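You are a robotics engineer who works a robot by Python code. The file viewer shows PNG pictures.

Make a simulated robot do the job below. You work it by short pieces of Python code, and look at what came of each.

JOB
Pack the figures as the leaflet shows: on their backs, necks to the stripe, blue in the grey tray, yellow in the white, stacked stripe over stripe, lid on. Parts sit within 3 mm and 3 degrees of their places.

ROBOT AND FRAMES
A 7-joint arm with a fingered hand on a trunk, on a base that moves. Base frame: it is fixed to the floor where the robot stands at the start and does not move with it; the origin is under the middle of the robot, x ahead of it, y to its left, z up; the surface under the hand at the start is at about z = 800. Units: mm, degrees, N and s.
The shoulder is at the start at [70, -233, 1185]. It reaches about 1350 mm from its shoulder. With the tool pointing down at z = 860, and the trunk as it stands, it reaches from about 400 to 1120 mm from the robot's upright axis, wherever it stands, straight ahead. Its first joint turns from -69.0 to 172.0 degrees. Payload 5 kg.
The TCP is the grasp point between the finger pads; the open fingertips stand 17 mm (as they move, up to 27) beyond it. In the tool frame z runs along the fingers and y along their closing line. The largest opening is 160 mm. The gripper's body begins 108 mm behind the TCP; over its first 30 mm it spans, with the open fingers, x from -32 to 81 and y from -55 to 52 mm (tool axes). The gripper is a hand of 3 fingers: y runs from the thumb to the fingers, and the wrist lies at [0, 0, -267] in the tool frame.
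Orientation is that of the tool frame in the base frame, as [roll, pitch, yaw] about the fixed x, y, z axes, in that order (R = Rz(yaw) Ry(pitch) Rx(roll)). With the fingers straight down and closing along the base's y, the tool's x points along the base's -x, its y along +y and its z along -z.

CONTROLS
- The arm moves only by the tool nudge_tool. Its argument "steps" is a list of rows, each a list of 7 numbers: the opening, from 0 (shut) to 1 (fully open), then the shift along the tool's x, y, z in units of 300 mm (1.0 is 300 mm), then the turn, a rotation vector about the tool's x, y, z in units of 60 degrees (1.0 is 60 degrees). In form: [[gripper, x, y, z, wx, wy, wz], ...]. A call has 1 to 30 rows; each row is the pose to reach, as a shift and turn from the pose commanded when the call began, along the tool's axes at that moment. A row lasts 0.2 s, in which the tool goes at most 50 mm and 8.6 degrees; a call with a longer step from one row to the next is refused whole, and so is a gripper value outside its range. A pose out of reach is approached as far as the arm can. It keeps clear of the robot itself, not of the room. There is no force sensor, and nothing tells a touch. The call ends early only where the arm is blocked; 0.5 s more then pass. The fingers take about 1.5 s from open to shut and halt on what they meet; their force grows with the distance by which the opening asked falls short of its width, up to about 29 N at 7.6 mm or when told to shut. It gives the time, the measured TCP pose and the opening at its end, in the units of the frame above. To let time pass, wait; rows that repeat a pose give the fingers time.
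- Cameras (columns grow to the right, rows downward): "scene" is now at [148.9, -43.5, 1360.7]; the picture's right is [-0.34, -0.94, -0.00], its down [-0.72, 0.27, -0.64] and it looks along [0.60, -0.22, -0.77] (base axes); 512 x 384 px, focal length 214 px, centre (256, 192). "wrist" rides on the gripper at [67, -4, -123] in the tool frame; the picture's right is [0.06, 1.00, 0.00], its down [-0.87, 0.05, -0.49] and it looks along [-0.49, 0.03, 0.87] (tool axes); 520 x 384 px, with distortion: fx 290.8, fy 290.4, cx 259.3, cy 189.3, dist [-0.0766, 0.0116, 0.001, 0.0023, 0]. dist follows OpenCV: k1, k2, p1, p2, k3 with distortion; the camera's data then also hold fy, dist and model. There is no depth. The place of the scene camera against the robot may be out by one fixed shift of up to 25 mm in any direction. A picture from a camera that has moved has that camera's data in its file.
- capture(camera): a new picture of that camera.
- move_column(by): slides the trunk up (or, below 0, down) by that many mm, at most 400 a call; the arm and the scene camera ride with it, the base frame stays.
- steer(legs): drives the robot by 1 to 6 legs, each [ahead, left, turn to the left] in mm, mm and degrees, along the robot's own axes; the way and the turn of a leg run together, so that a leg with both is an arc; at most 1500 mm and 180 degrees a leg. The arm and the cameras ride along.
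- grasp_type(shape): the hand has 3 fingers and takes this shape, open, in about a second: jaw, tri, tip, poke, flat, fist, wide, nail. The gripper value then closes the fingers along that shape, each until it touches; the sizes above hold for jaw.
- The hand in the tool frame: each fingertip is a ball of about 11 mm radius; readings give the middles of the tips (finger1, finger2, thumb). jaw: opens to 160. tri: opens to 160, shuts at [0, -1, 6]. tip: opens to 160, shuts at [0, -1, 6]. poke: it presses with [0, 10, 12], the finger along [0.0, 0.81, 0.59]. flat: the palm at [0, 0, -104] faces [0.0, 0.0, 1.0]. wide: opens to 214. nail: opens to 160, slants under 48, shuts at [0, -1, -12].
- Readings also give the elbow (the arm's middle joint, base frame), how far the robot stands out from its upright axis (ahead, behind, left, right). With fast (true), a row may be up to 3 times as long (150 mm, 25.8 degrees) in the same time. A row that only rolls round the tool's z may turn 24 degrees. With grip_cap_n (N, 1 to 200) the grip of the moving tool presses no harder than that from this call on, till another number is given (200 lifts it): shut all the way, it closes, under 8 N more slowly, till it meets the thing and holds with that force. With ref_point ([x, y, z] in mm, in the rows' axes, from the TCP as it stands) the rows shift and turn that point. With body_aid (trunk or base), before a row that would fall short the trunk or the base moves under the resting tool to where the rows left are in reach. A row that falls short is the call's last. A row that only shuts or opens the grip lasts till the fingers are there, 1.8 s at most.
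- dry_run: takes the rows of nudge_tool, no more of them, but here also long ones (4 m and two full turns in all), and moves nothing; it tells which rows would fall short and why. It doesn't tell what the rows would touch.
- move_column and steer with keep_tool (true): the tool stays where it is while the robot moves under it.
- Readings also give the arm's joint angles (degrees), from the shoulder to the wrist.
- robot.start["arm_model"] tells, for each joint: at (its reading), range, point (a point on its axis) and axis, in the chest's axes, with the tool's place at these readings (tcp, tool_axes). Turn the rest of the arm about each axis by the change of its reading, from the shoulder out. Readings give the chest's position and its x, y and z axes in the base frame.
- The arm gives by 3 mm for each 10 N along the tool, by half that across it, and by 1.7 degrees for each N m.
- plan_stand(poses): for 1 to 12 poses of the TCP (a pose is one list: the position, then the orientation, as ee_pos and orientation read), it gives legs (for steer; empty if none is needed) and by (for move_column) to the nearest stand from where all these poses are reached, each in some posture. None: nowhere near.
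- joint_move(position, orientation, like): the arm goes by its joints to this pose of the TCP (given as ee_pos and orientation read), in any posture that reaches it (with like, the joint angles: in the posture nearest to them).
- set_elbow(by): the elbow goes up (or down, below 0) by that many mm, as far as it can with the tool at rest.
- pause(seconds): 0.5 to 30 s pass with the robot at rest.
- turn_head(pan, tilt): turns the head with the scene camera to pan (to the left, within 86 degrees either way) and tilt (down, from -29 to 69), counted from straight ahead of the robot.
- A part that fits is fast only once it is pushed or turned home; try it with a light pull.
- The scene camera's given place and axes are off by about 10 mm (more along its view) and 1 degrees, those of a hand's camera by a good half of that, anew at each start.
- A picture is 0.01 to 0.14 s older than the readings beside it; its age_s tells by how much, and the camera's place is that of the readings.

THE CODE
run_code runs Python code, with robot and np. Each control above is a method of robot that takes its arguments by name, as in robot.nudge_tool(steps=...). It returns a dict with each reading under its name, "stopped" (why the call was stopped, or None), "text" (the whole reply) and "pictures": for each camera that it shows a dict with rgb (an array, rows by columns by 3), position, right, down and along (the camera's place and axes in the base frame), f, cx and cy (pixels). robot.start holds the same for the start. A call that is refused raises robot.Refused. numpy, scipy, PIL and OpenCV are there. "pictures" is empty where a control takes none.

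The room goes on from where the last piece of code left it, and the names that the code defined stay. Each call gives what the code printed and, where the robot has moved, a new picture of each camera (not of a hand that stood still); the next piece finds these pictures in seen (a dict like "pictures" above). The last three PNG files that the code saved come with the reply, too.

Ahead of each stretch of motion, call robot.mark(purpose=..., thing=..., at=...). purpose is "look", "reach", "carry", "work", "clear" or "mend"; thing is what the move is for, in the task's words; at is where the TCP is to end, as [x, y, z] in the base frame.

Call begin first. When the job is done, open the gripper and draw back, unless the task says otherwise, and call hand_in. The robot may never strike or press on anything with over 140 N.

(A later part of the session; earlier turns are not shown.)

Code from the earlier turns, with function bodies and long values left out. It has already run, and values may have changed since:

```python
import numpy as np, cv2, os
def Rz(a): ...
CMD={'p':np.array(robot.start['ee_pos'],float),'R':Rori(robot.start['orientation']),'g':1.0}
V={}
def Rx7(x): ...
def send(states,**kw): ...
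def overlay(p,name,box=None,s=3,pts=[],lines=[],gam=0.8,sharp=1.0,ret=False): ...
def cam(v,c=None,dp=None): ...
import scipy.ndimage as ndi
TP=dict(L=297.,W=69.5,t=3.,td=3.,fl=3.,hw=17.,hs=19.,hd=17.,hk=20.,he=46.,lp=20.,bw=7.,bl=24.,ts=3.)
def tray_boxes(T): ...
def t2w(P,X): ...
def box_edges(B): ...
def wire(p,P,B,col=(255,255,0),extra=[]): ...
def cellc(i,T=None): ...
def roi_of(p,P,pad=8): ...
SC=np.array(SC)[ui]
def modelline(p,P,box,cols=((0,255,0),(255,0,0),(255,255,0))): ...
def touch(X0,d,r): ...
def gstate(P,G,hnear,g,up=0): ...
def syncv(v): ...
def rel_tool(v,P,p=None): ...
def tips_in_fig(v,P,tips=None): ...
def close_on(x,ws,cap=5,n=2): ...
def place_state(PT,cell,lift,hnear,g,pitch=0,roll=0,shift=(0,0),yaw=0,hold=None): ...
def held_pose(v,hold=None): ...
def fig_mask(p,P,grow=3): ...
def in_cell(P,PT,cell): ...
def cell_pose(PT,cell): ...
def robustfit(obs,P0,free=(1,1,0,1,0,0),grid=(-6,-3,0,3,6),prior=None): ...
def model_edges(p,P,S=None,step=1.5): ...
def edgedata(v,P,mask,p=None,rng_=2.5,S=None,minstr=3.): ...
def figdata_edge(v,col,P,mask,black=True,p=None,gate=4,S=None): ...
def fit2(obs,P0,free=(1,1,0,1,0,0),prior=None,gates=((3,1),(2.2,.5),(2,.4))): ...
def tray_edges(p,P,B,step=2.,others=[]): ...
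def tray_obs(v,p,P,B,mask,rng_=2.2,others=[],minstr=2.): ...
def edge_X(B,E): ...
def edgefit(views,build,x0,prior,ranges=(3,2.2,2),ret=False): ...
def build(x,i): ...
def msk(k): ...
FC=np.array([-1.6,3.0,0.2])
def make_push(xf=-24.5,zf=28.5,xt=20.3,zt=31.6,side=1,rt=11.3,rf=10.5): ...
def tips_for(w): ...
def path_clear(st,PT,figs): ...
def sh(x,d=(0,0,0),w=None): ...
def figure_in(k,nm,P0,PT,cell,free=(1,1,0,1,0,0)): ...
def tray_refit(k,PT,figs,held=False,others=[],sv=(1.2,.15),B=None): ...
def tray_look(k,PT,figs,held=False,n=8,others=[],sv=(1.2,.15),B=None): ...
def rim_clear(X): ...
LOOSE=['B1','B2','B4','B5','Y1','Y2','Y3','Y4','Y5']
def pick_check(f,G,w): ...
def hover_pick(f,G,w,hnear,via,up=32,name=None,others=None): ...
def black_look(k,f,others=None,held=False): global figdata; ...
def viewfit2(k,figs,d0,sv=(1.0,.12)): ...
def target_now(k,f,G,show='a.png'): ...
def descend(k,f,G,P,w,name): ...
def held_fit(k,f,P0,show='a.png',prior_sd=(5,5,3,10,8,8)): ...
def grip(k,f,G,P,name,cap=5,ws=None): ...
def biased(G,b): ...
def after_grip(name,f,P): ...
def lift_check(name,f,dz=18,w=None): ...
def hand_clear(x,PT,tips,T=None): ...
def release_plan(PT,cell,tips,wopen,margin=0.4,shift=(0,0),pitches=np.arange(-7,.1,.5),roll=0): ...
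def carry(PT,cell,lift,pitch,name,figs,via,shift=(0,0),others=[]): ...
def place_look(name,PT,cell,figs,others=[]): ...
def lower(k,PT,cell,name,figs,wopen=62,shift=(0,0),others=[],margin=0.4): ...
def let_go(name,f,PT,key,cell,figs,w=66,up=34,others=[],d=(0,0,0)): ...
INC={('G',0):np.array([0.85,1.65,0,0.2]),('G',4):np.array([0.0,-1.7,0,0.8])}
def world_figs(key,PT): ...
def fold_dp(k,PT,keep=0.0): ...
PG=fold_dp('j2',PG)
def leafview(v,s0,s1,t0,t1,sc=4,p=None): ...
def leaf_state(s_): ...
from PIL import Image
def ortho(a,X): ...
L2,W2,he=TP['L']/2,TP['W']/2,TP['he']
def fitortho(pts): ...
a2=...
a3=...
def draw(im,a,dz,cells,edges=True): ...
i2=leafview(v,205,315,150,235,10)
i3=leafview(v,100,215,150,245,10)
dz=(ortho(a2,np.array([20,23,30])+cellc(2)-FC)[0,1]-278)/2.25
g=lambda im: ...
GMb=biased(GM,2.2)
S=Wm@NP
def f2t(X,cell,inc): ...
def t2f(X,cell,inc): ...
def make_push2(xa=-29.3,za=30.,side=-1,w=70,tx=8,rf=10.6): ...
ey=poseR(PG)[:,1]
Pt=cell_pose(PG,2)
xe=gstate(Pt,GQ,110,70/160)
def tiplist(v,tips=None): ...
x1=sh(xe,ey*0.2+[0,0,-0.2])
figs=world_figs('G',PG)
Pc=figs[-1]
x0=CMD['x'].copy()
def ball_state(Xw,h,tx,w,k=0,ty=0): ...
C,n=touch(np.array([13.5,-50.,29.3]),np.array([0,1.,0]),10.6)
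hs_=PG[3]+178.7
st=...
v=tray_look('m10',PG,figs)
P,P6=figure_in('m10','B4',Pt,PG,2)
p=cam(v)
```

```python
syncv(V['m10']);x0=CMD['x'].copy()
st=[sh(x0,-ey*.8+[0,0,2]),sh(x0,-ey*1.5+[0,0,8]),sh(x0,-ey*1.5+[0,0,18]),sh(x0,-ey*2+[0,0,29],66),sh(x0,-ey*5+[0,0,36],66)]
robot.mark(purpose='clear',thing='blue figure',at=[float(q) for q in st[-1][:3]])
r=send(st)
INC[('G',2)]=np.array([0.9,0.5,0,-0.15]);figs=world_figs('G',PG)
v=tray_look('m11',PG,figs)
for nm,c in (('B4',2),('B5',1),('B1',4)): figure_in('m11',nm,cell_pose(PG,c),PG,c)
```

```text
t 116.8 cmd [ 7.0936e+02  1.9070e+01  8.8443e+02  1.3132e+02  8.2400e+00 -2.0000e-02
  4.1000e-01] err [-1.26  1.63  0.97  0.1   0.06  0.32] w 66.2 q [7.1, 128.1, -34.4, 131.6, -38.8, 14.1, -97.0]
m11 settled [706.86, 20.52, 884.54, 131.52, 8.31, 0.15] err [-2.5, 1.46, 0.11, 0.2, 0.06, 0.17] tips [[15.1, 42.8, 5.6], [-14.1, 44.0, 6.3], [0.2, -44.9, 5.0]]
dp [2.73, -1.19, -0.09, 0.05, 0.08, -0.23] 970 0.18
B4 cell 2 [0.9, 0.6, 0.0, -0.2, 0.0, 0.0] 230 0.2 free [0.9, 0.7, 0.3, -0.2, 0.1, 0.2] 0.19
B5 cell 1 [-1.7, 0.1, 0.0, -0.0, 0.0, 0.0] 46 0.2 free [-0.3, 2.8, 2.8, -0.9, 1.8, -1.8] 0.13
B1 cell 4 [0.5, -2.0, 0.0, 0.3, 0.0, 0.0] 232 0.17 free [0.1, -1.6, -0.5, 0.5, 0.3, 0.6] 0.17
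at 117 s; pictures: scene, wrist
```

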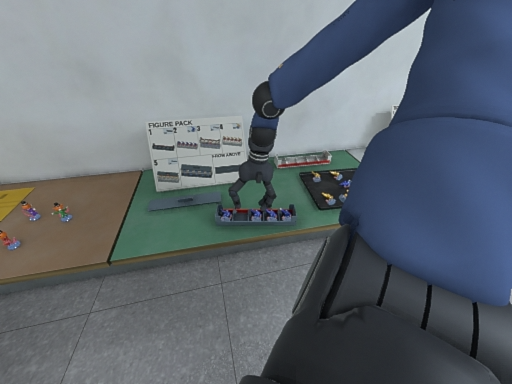

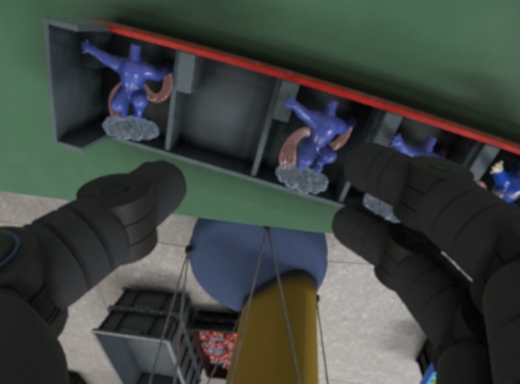

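```python
syncv(V['m11']);INC[('G',4)]=np.array([0.2,-1.7,0,0.6])
v=hover_pick('B2',GMb,66,130,[(0.08,905),(0.5,912),(0.92,893)],name='n0')
P=target_now('n0','B2',GMb)
```

```text
t 120.4 cmd [ 4.4821e+02 -3.8997e+02  8.6233e+02  1.3375e+02 -6.0000e+00 -0.0000e+00
  4.1000e-01] err [-0.51  1.67  3.97  0.04 -0.3   0.1 ] w 66.0 q [9.5, 130.2, -73.0, 97.8, -31.3, 27.6, -139.6]
n0 settled [446.8, -389.31, 865.9, 134.04, -6.03, 0.12] err [-1.41, 0.66, 3.57, 0.28, -0.03, 0.12] tips [[15.1, 42.8, 5.6], [-14.1, 44.0, 6.3], [0.2, -44.9, 5.0]]
figs ['B2', 'Y4'] dp [-1.4, -1.87, -1.16, -0.05, -0.01, -0.01]
B2 moved [0.0, -0.0, -0.2] 325 0.16 free [-0.1, -0.0, -0.2, 0.1, -0.1, 0.2] tcp off [-2.8, 1.2, 34.4] turn [-0.2, 0.1, 0.4]
at 120 s; pictures: scene, wrist, a.png
```

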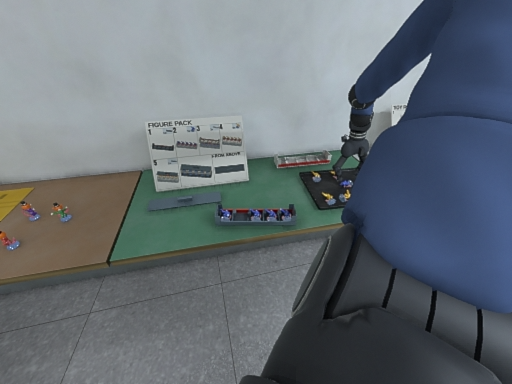

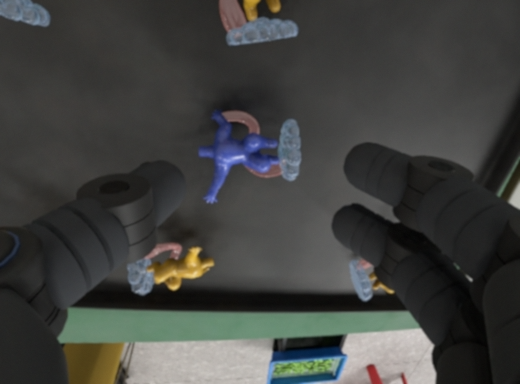

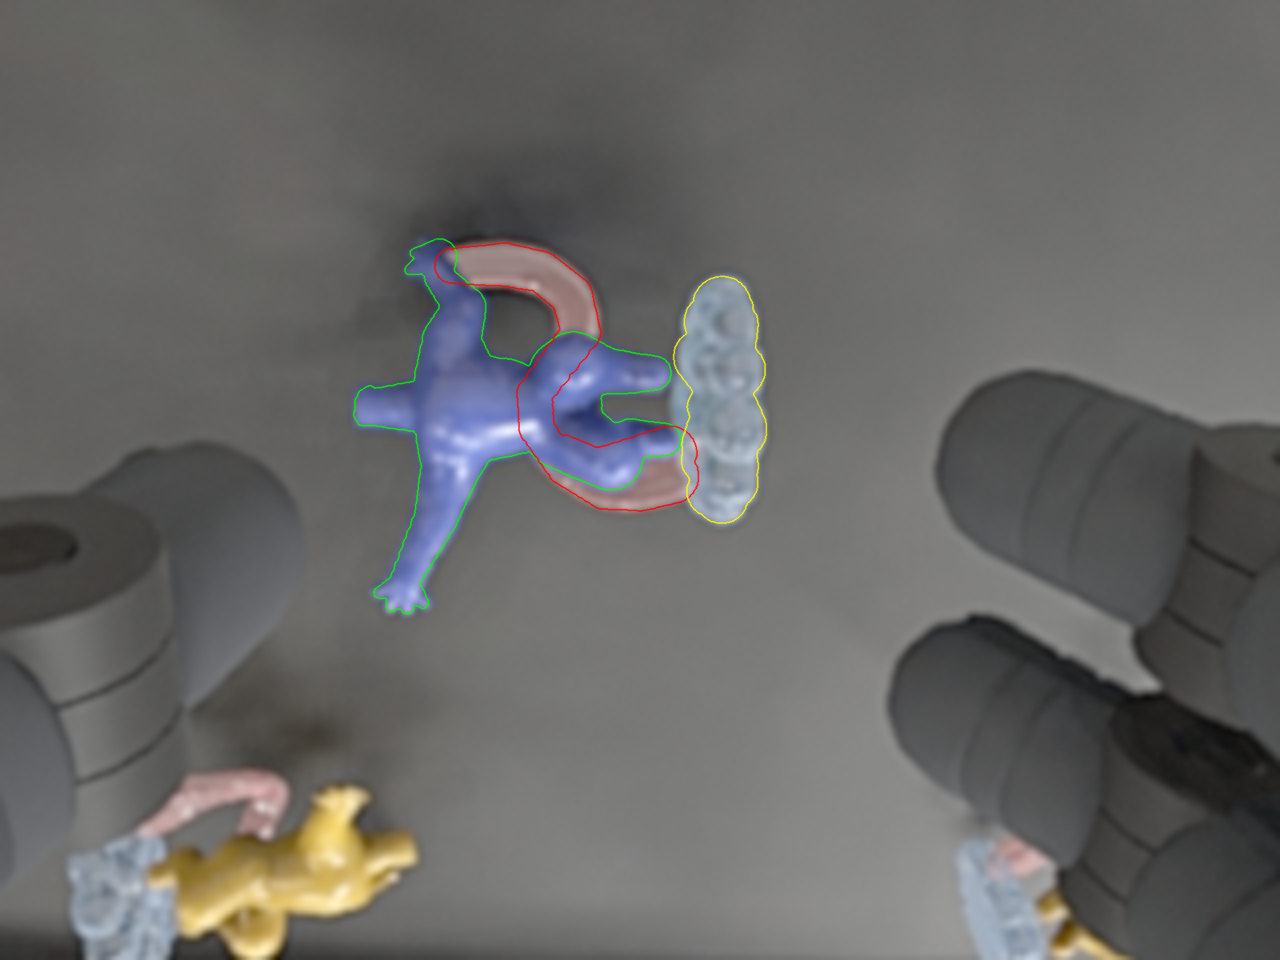

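```python
P=descend('n0','B2',GMb,P,66,'n1');print(np.round(tips_in_fig(V['n1'],P),1))
```

```text
t 121.8 cmd [ 4.4823e+02 -3.8997e+02  8.3033e+02  1.3360e+02 -6.0000e+00  0.0000e+00
  4.1000e-01] err [ 1.77  0.87  1.67 -0.3  -0.2   0.1 ] w 66.0 q [9.1, 127.4, -73.3, 97.3, -30.6, 25.3, -138.5]
n1 settled [449.21, -389.28, 830.88, 133.42, -6.17, 0.0] err [0.98, 0.68, 0.56, -0.18, -0.17, 0.0] tips [[15.1, 42.8, 5.6], [-14.1, 44.0, 6.3], [0.2, -44.9, 5.0]]
figs ['B2', 'Y4'] dp [-0.88, -1.53, -0.98, -0.09, -0.04, 0.11]
B2 moved [-0.0, -0.0, -0.2] 372 0.22 free [-0.2, 0.1, -0.3, 0.1, 0.1, 0.2] tcp off [-0.5, -0.7, -0.4] turn [-0.1, 0.2, 0.0]
[[-46.5 -11.4  27. ]
 [-46.3  17.9  26.4]
 [ 41.4  -1.   18.1]]
at 122 s; pictures: scene, wrist, a.png
```

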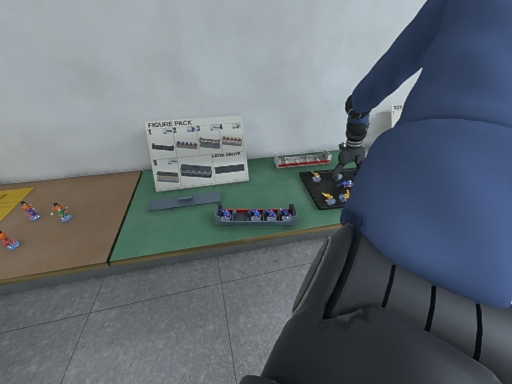

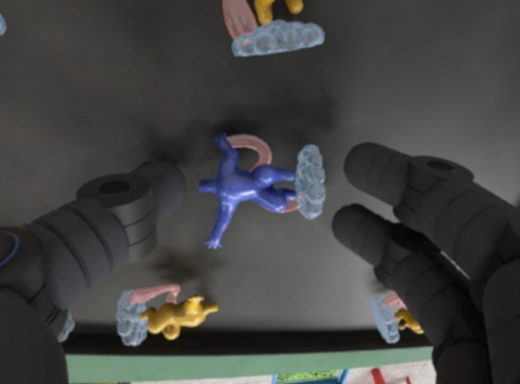

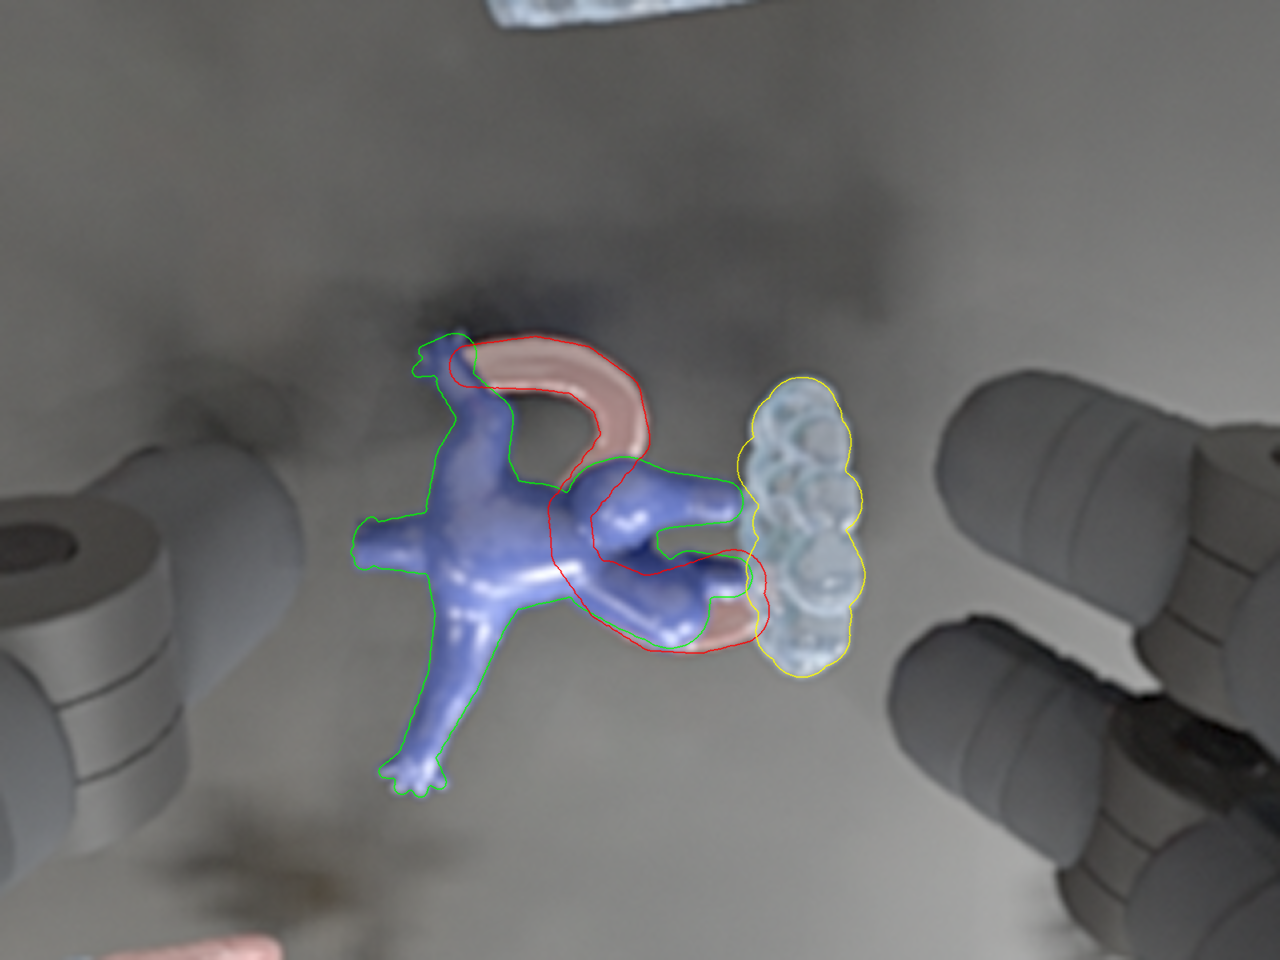

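```python
syncv(V['n1']);x=gstate(P,GMb,CMD['x'][3],66/160)
close_on(x,[62.7,59.5,56.3,53.1,49.9,46.7,43.5,43.5])
Pg=after_grip('n2','B2',P)
```

```text
t 124.0 cmd [ 4.4820e+02 -3.8998e+02  8.3033e+02  1.3351e+02 -6.0000e+00 -0.0000e+00
  2.7000e-01] err [ 1.4   1.28  1.07 -0.21 -0.2   0.1 ] w 50.1 q [9.2, 127.5, -73.3, 97.5, -30.6, 25.3, -138.5]
[[14.5, 34.7, 6.3], [-14.3, 35.5, 6.2], [-0.6, -35.6, 4.2]]
n2 settled [449.31, -388.88, 830.36, 133.58, -6.27, 0.05] err [1.12, 1.1, 0.03, 0.07, -0.27, 0.05] tips [[14.5, 34.7, 6.3], [-14.3, 35.5, 6.2], [-0.6, -35.6, 4.2]]
d [-2.1, -0.3, -0.1, 0.1, -0.5, 1.4] 324 0.2 tips in fig [[-36.5, -10.4, 25.0], [-35.8, 18.4, 25.4], [34.4, 0.9, 21.2]] t [ 2.4 -3.2 28.2]
at 124 s; pictures: scene, wrist, a.png
```

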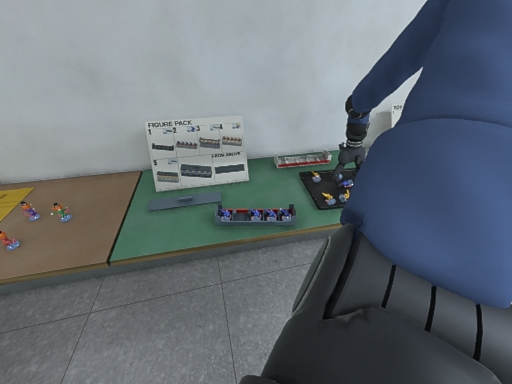

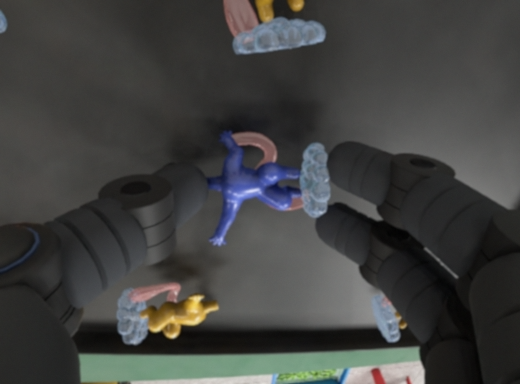

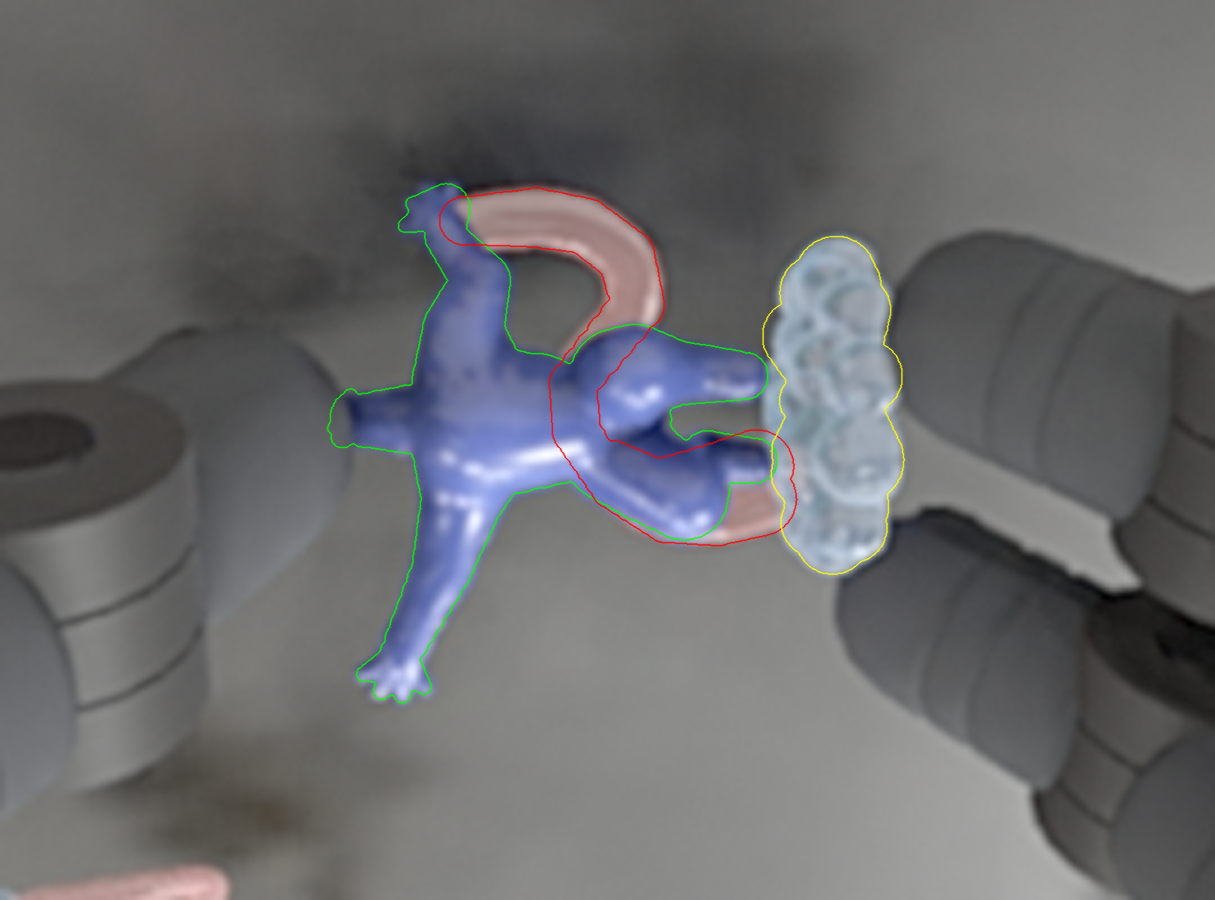

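```python
LOOSE.remove('B2');CMD['x'][6]=39/160
figs=world_figs('G',PG)
xt=place_state(PG,3,8,30,39/160,pitch=-3)
robot.mark(purpose='carry',thing='blue figure',at=[float(q) for q in xt[:3]])
v=carry(PG,3,46,-3,'n4',figs,[(0.02,895),(0.5,914),(0.94,905)],shift=(1.3,0))
```

```text
t 128.2 cmd [ 7.4632e+02  3.1520e+01  8.8166e+02  2.7550e+01 -1.9100e+00 -6.9000e-01
  2.4000e-01] err [ 4.48  0.68  1.44 -0.14 -0.09 -0.01] w 49.5 q [-0.5, 115.9, -13.2, 127.0, -62.6, 14.3, 9.9]
n4 settled [749.42, 32.9, 883.2, 27.38, -2.13, -0.71] err [3.1, 1.38, 1.54, -0.17, -0.22, -0.02] tips [[14.5, 34.7, 6.3], [-14.3, 35.5, 6.2], [-0.6, -35.6, 4.2]]
dp [0.2, 0.33, -1.3, 0.01, 0.13, -0.15] 441 0.22
d [-0.4, -0.2, -0.6, 0.3, -0.3, 0.8] 323 0.27 tips in fig [[-36.5, -10.2, 25.0], [-35.7, 18.6, 25.6], [34.5, 0.8, 22.2]] t [ 2.6 -2.9 28.8]
in cell [1.0, 3.5, 45.6, -0.0, -0.4, -1.9] tips clear [40.4 40.8 39. ]
at 128 s; pictures: scene, wrist, a.png
```

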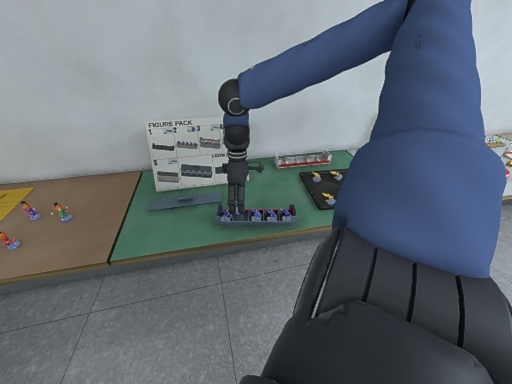

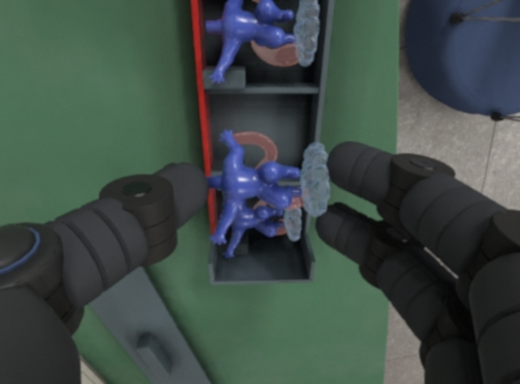

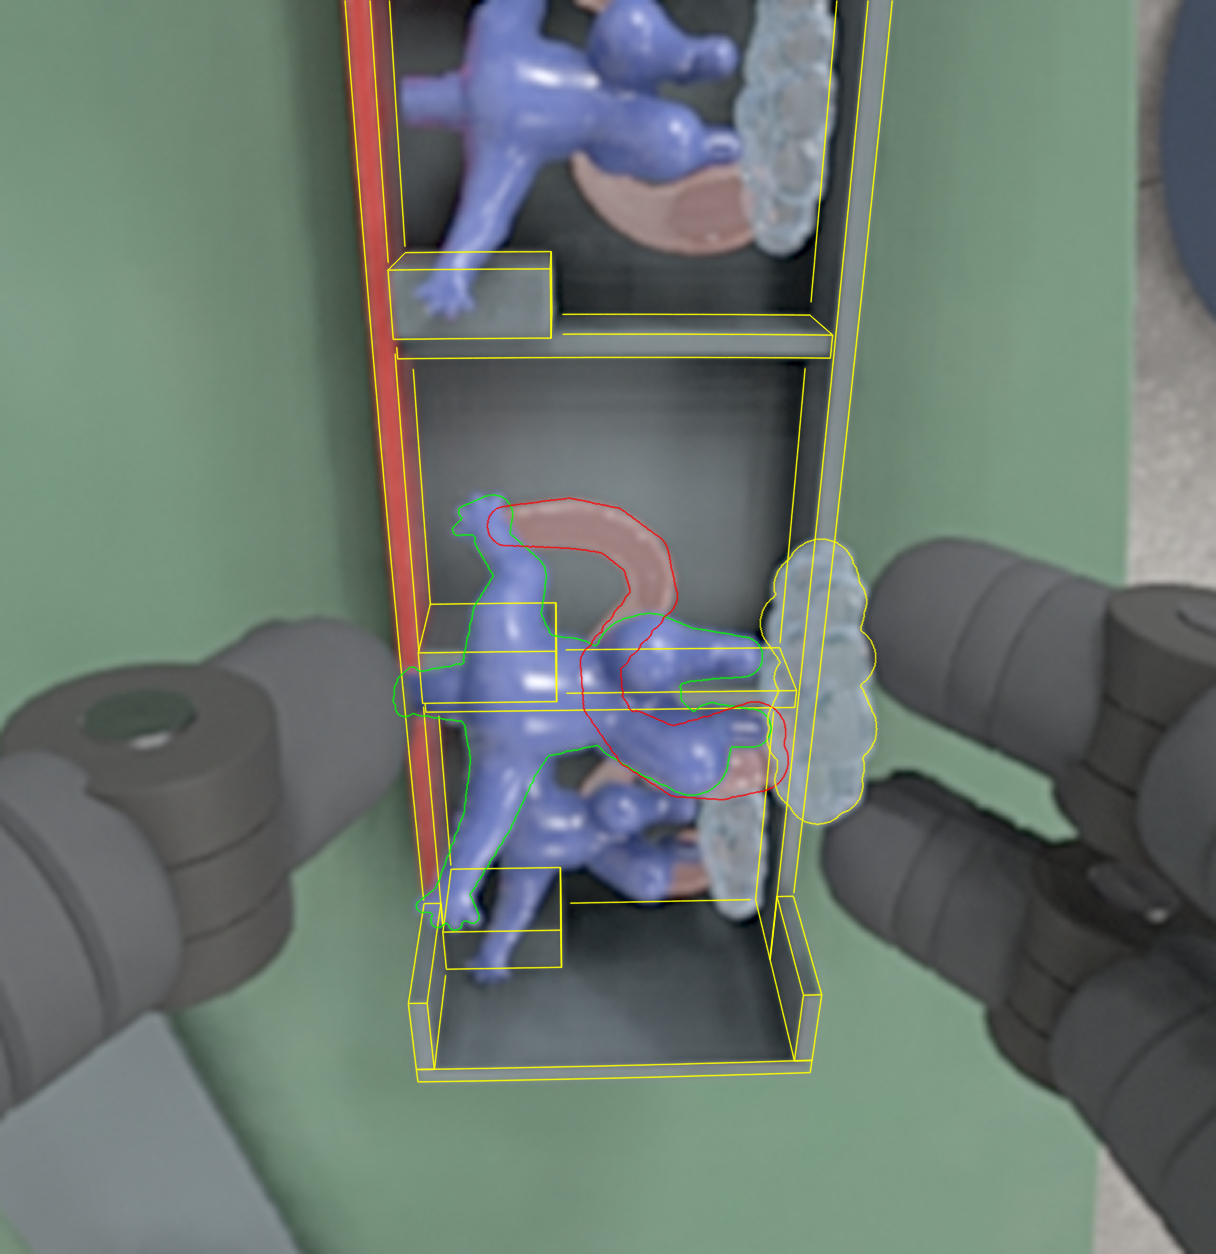

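```python
v=lower('n4',PG,3,'n5',figs,wopen=64,margin=0.7,shift=(1.4,0))
```

```text
release lift 6.8 pitch -3.0 drops [5.6 6.9]
t 129.7 cmd [ 7.4638e+02  3.1470e+01  8.4304e+02  2.7280e+01 -1.1300e+00 -1.0400e+00
  2.4000e-01] err [0.12 0.43 2.16 0.13 0.13 0.04] w 49.5 q [-2.6, 113.3, -14.3, 127.4, -61.5, 9.1, 9.8]
n5 settled [746.2, 32.51, 843.91, 27.49, -1.03, -1.01] err [-0.18, 1.04, 0.87, 0.21, 0.09, 0.03] tips [[14.5, 34.7, 6.3], [-14.3, 35.5, 6.2], [-0.6, -35.6, 4.2]]
dp [0.8, -0.65, -0.12, 0.02, 0.04, -0.21] 400 0.26
d [-0.0, -0.1, 0.2, -0.2, -0.2, -0.0] 327 0.26 tips in fig [[-36.5, -10.2, 24.8], [-35.7, 18.5, 25.5], [34.5, 1.0, 22.1]] t [ 2.7 -2.9 28.6]
in cell [1.4, 0.6, 7.7, -0.1, -0.3, -3.1] tips clear [1.5 2.1 1.8]
at 130 s; pictures: scene, wrist, a.png
```

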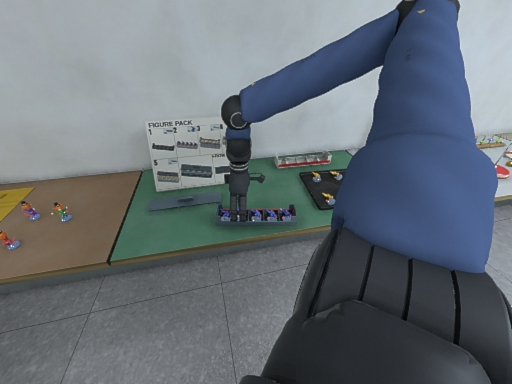

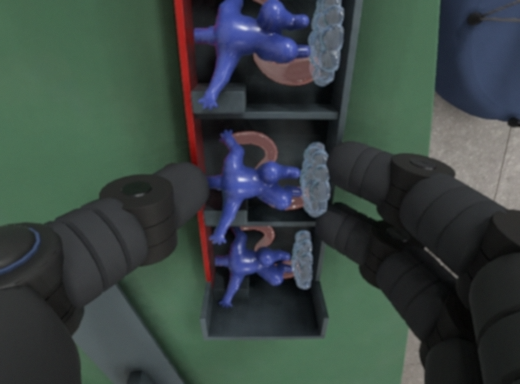

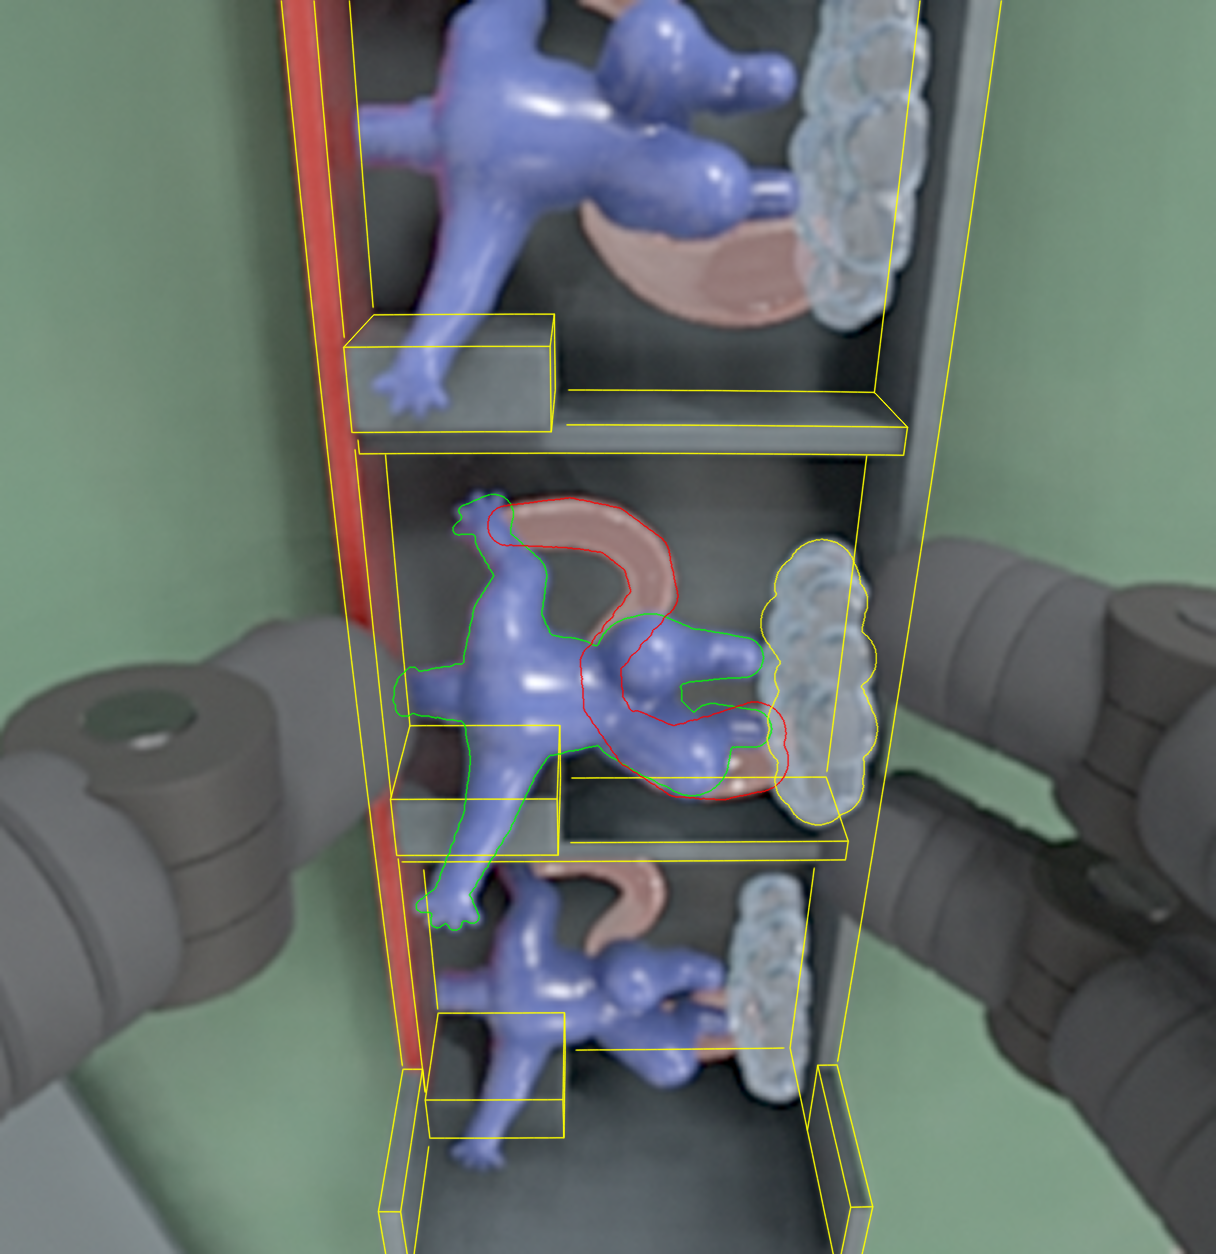

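```python
syncv(V['n5'])
P=let_go('n6','B2',PG,'G',3,figs,w=66,up=34)
for nm,c in (('B4',2),('B1',4)): figure_in('n6',nm,cell_pose(PG,c),PG,c)
```

```text
t 132.1 cmd [ 7.470e+02  3.186e+01  8.778e+02  2.728e+01 -1.060e+00 -9.800e-01
  4.100e-01] err [-2.1  -0.26  1.6   0.13  0.16 -0.12] w 65.5 q [0.7, 115.5, -14.5, 127.8, -62.5, 12.4, 10.0]
n6 settled [745.53, 31.72, 878.1, 27.44, -0.98, -1.08] err [-1.47, -0.14, 0.3, 0.15, 0.09, -0.1] tips [[15.4, 42.5, 6.3], [-15.4, 43.1, 6.7], [0.2, -45.3, 4.9]]
dp [0.91, -0.56, -0.06, 0.02, 0.01, -0.15] 504 0.15
B2 cell 3 [0.3, 0.4, 0.0, -0.5, 0.0, 0.0] 298 0.18 free [0.0, 0.4, 0.0, -0.0, 0.0, 0.9] 0.19
B4 cell 2 [0.7, 0.4, 0.0, -0.1, 0.0, 0.0] 282 0.2 free [0.7, 0.6, -0.3, -0.1, 0.5, 0.1] 0.19
B1 cell 4 [0.4, -1.8, 0.0, 0.4, 0.0, 0.0] 239 0.19 free [0.3, -1.9, 0.0, 0.5, -0.2, 0.2] 0.19
at 132 s; pictures: scene, wrist, a.png
```

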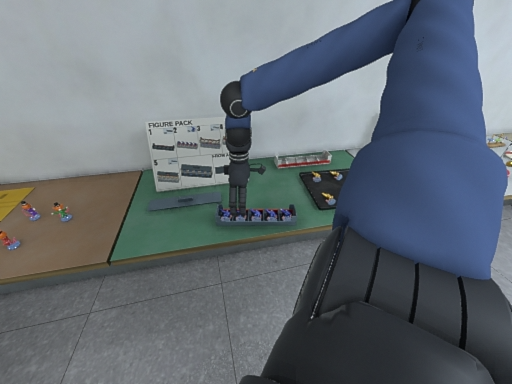

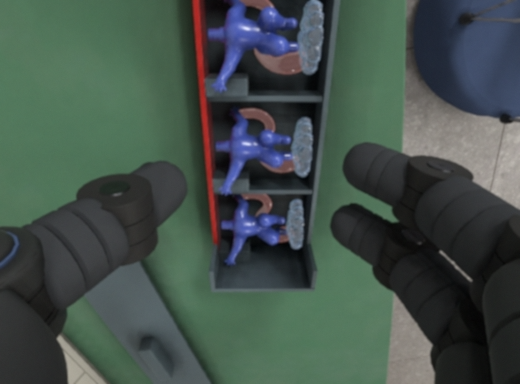

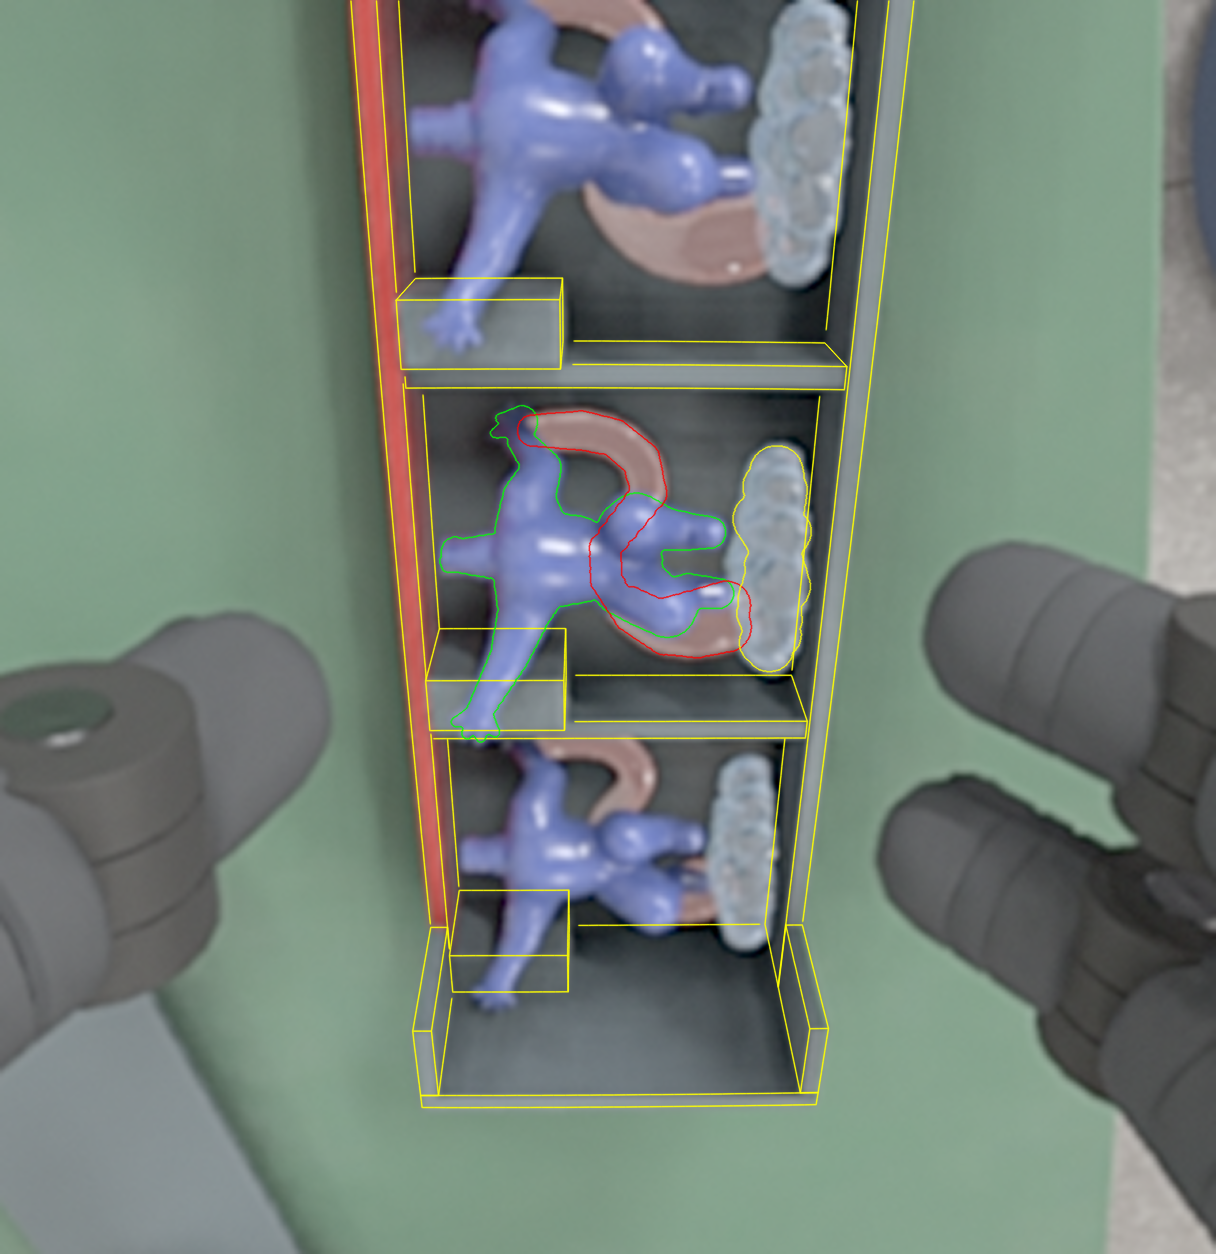

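```python
INC[('G',3)]=np.array([0.2,0.4,0,-0.3]);INC[('G',4)]=np.array([0.3,-1.8,0,0.5]);INC[('G',2)]=np.array([0.8,0.5,0,-0.1]);INC[('G',0)]=np.array([0.9,1.5,0,0.1]);INC[('G',1)]=np.array([-1.9,0,0,0.3])
from scipy.optimize import minimize
def ridge(im,s=3.5):
    g_=im.astype(np.float32).mean(2);return cv2.GaussianBlur(g_,(0,0),1.5)-cv2.GaussianBlur(g_,(0,0),s*2)
def seg(a,b,n=30): return np.linspace(a,b,n+2)[1:-1]
hw=TP['hw'];lp=TP['lp']
E3=np.vstack([seg((-W2,L2,0),(-W2,-L2,0),80),seg((-W2,L2,0),(-W2,L2,he)),seg((-W2,-L2,0),(-W2,-L2,he)),seg((-W2,L2-lp,hw),(-W2,-L2+lp,hw),80),seg((-W2,L2,he),(-W2,L2-lp,he),10),seg((-W2,-L2,he),(-W2,-L2+lp,he),10),seg((-W2,L2-lp,hw),(-W2,L2-lp,he),12),seg((-W2,-L2+lp,hw),(-W2,-L2+lp,he),12),seg((-W2,-L2,0),(W2,-L2,0),25),seg((-W2,L2,he),(0,L2,he),15)])
E2=np.vstack([E3,seg((W2,-L2,0),(W2,-L2,he),15),seg((0,L2,he),(W2,L2,he),15),seg((W2,-L2,he),(W2,-L2+lp,he),10)])
def refit(im,a,E):
    Rg=ridge(im);sc=np.array([.3,.3,.01,1,1,.003,.003,.01,.01,.004])
    f=lambda d:ndi.map_coordinates(Rg,ortho(a+d*sc,E)[:,::-1].T,order=1).mean()+.01*(((a+d*sc)[5:]/[.01,.01,.03,.03,.015])**2).sum()+.02*(((a+d*sc)[:2]-[14.4,44.5])**2/.5**2).sum()
    s=minimize(f,np.zeros(10),method='Powell');print(round(f(np.zeros(10)),2),round(s.fun,2),np.round(a+s.x*sc,3));return a+s.x*sc
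a2r=refit(i2,a2,E2);a3r=refit(i3,a3,E3)
def bluemask(a,c,d,shape,dz=0):
    # visible blue of the model, painter's order
    X=(S[:,:3]-FC)@Rz(d[2]).T+cellc(c)+[d[0],d[1],dz];az,el=np.radians(a[:2]);dep=X@np.array([np.cos(az)*np.cos(el),np.sin(az)*np.cos(el),-np.sin(el)])
    m=np.zeros(shape,np.uint8);U=ortho(a,X)
    for i in np.argsort(-dep): cv2.circle(m,(int(U[i,0]*16),int(U[i,1]*16)),int(S[i,3]*a[2]*16),255 if SC[i]==0 else 0,-1,cv2.LINE_AA,4)
    return m
for im,a,nm in ((i3,a3r,'step3'),(i2,a2r,'step2')):
    f_=im.astype(np.float32);sc_=np.clip(f_[...,2]-(f_[...,0]+f_[...,1])/2-12,0,None) if nm=='step3' else np.clip(95-f_[...,0]*.5-f_[...,1]*.5-25,0,45)
    for c in (1,2,3):
        def cost(d):
            m=bluemask(a,c,(d[0],d[1],d[2]) if nm=='step3' else (0,d[1],d[2]),im.shape[:2],0 if nm=='step3' else dz+d[0])
            u=ortho(a,cellc(c)+[0,0,20+(0 if nm=='step3' else dz)])[0].astype(int);sl=np.s_[u[1]-95:u[1]+(40 if nm=='step3' else 8),u[0]-75:u[0]+90]
            mm=cv2.GaussianBlur(m[sl].astype(np.float32),(0,0),3.5);return -np.corrcoef(mm.ravel(),sc_[sl].ravel())[0,1]
        s=minimize(cost,[0,0,0],method='Nelder-Mead',options=dict(initial_simplex=np.vstack([np.zeros(3),np.eye(3)*[1,1,2]]),xatol=.03,fatol=1e-5));print(nm,c,np.round(s.x,2),round(s.fun,3))
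```

```text
-7.18 -10.76 [ 1.42400e+01  4.42050e+01  3.10200e+00  5.31979e+02  5.04383e+02
 -4.00000e-03  1.10000e-02  1.00000e-02 -1.60000e-02 -4.00000e-03]
-10.46 -11.13 [ 1.42830e+01  4.45740e+01  3.09300e+00  5.63467e+02  6.79053e+02
 -8.00000e-03  5.00000e-03 -1.40000e-02 -2.10000e-02  1.20000e-02]
step3 1 [-1.31 -2.79  7.11] -0.79
step3 2 [-1.48 -2.64  5.49] -0.81
step3 3 [-1.32 -2.1   5.61] -0.824
step2 1 [ 0.4  -0.77  1.04] -0.97
step2 2 [ 0.38 -0.25  1.19] -0.973
step2 3 [0.3  0.35 0.94] -0.972
at 132 s; pictures: none, as the robot has not moved
```

```python
def cellavg(im,a,cells,dz,K=3):
    out=[]
    for c in cells:
        u0=ortho(a,cellc(c)+[0,0,18+dz])[0];M=np.array([[K,0,-K*(u0[0]-100)],[0,K,-K*(u0[1]-100)]]);out.append(cv2.warpAffine(im.astype(np.float32),M,(200*K,200*K),flags=cv2.INTER_CUBIC))
    return np.mean(out,0)
def outline(img,a,d,dz,K=3,c=2):
    img=np.ascontiguousarray((255*np.clip(img/200,0,1)**.8).astype(np.uint8));u0=ortho(a,cellc(c)+[0,0,18+dz])[0]
    X=(S[:,:3]-FC)@Rz(d[2]).T+cellc(c)+[d[0],d[1],dz];U=(ortho(a,X)-u0+100)*K;az,el=np.radians(a[:2]);dep=X@np.array([np.cos(az)*np.cos(el),np.sin(az)*np.cos(el),-np.sin(el)])
    m=np.zeros(img.shape[:2],np.uint8)
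    for i in np.argsort(-dep): cv2.circle(m,(int(U[i,0]*16),int(U[i,1]*16)),int(S[i,3]*a[2]*16*K),int(SC[i])+1,-1,8,4)
    for j,col in enumerate(((0,255,0),(255,0,0),(255,255,255))):
        cs,_=cv2.findContours((m==j+1).astype(np.uint8),cv2.RETR_LIST,cv2.CHAIN_APPROX_NONE);cv2.drawContours(img,cs,-1,col,1)
    for p_,q_ in box_edges([b for b in tray_boxes(TP) if b[0] in('block','wall','div')]):
        u=(ortho(a,[p_,q_])-u0+100)*K;cv2.line(img,tuple(np.round(u[0]).astype(int)),tuple(np.round(u[1]).astype(int)),(255,255,0),1,cv2.LINE_AA) if dz==0 else None
    return img
A3=cellavg(i3,a3,(1,2,3),0);A2=cellavg(i2,a2,(1,2,3),dz)
raw=lambda img:(255*np.clip(img/200,0,1)**.8).astype(np.uint8)
Image.fromarray(np.hstack([raw(A3),outline(A3,a3,(0,0,0),0)])).save('a.png')
Image.fromarray(np.hstack([outline(A2,a2,(0,0,0),dz),outline(A2,a2,(0,0,2.5),dz)])).save('b.png')
```

```text
at 132 s; pictures: a.png, b.png
```

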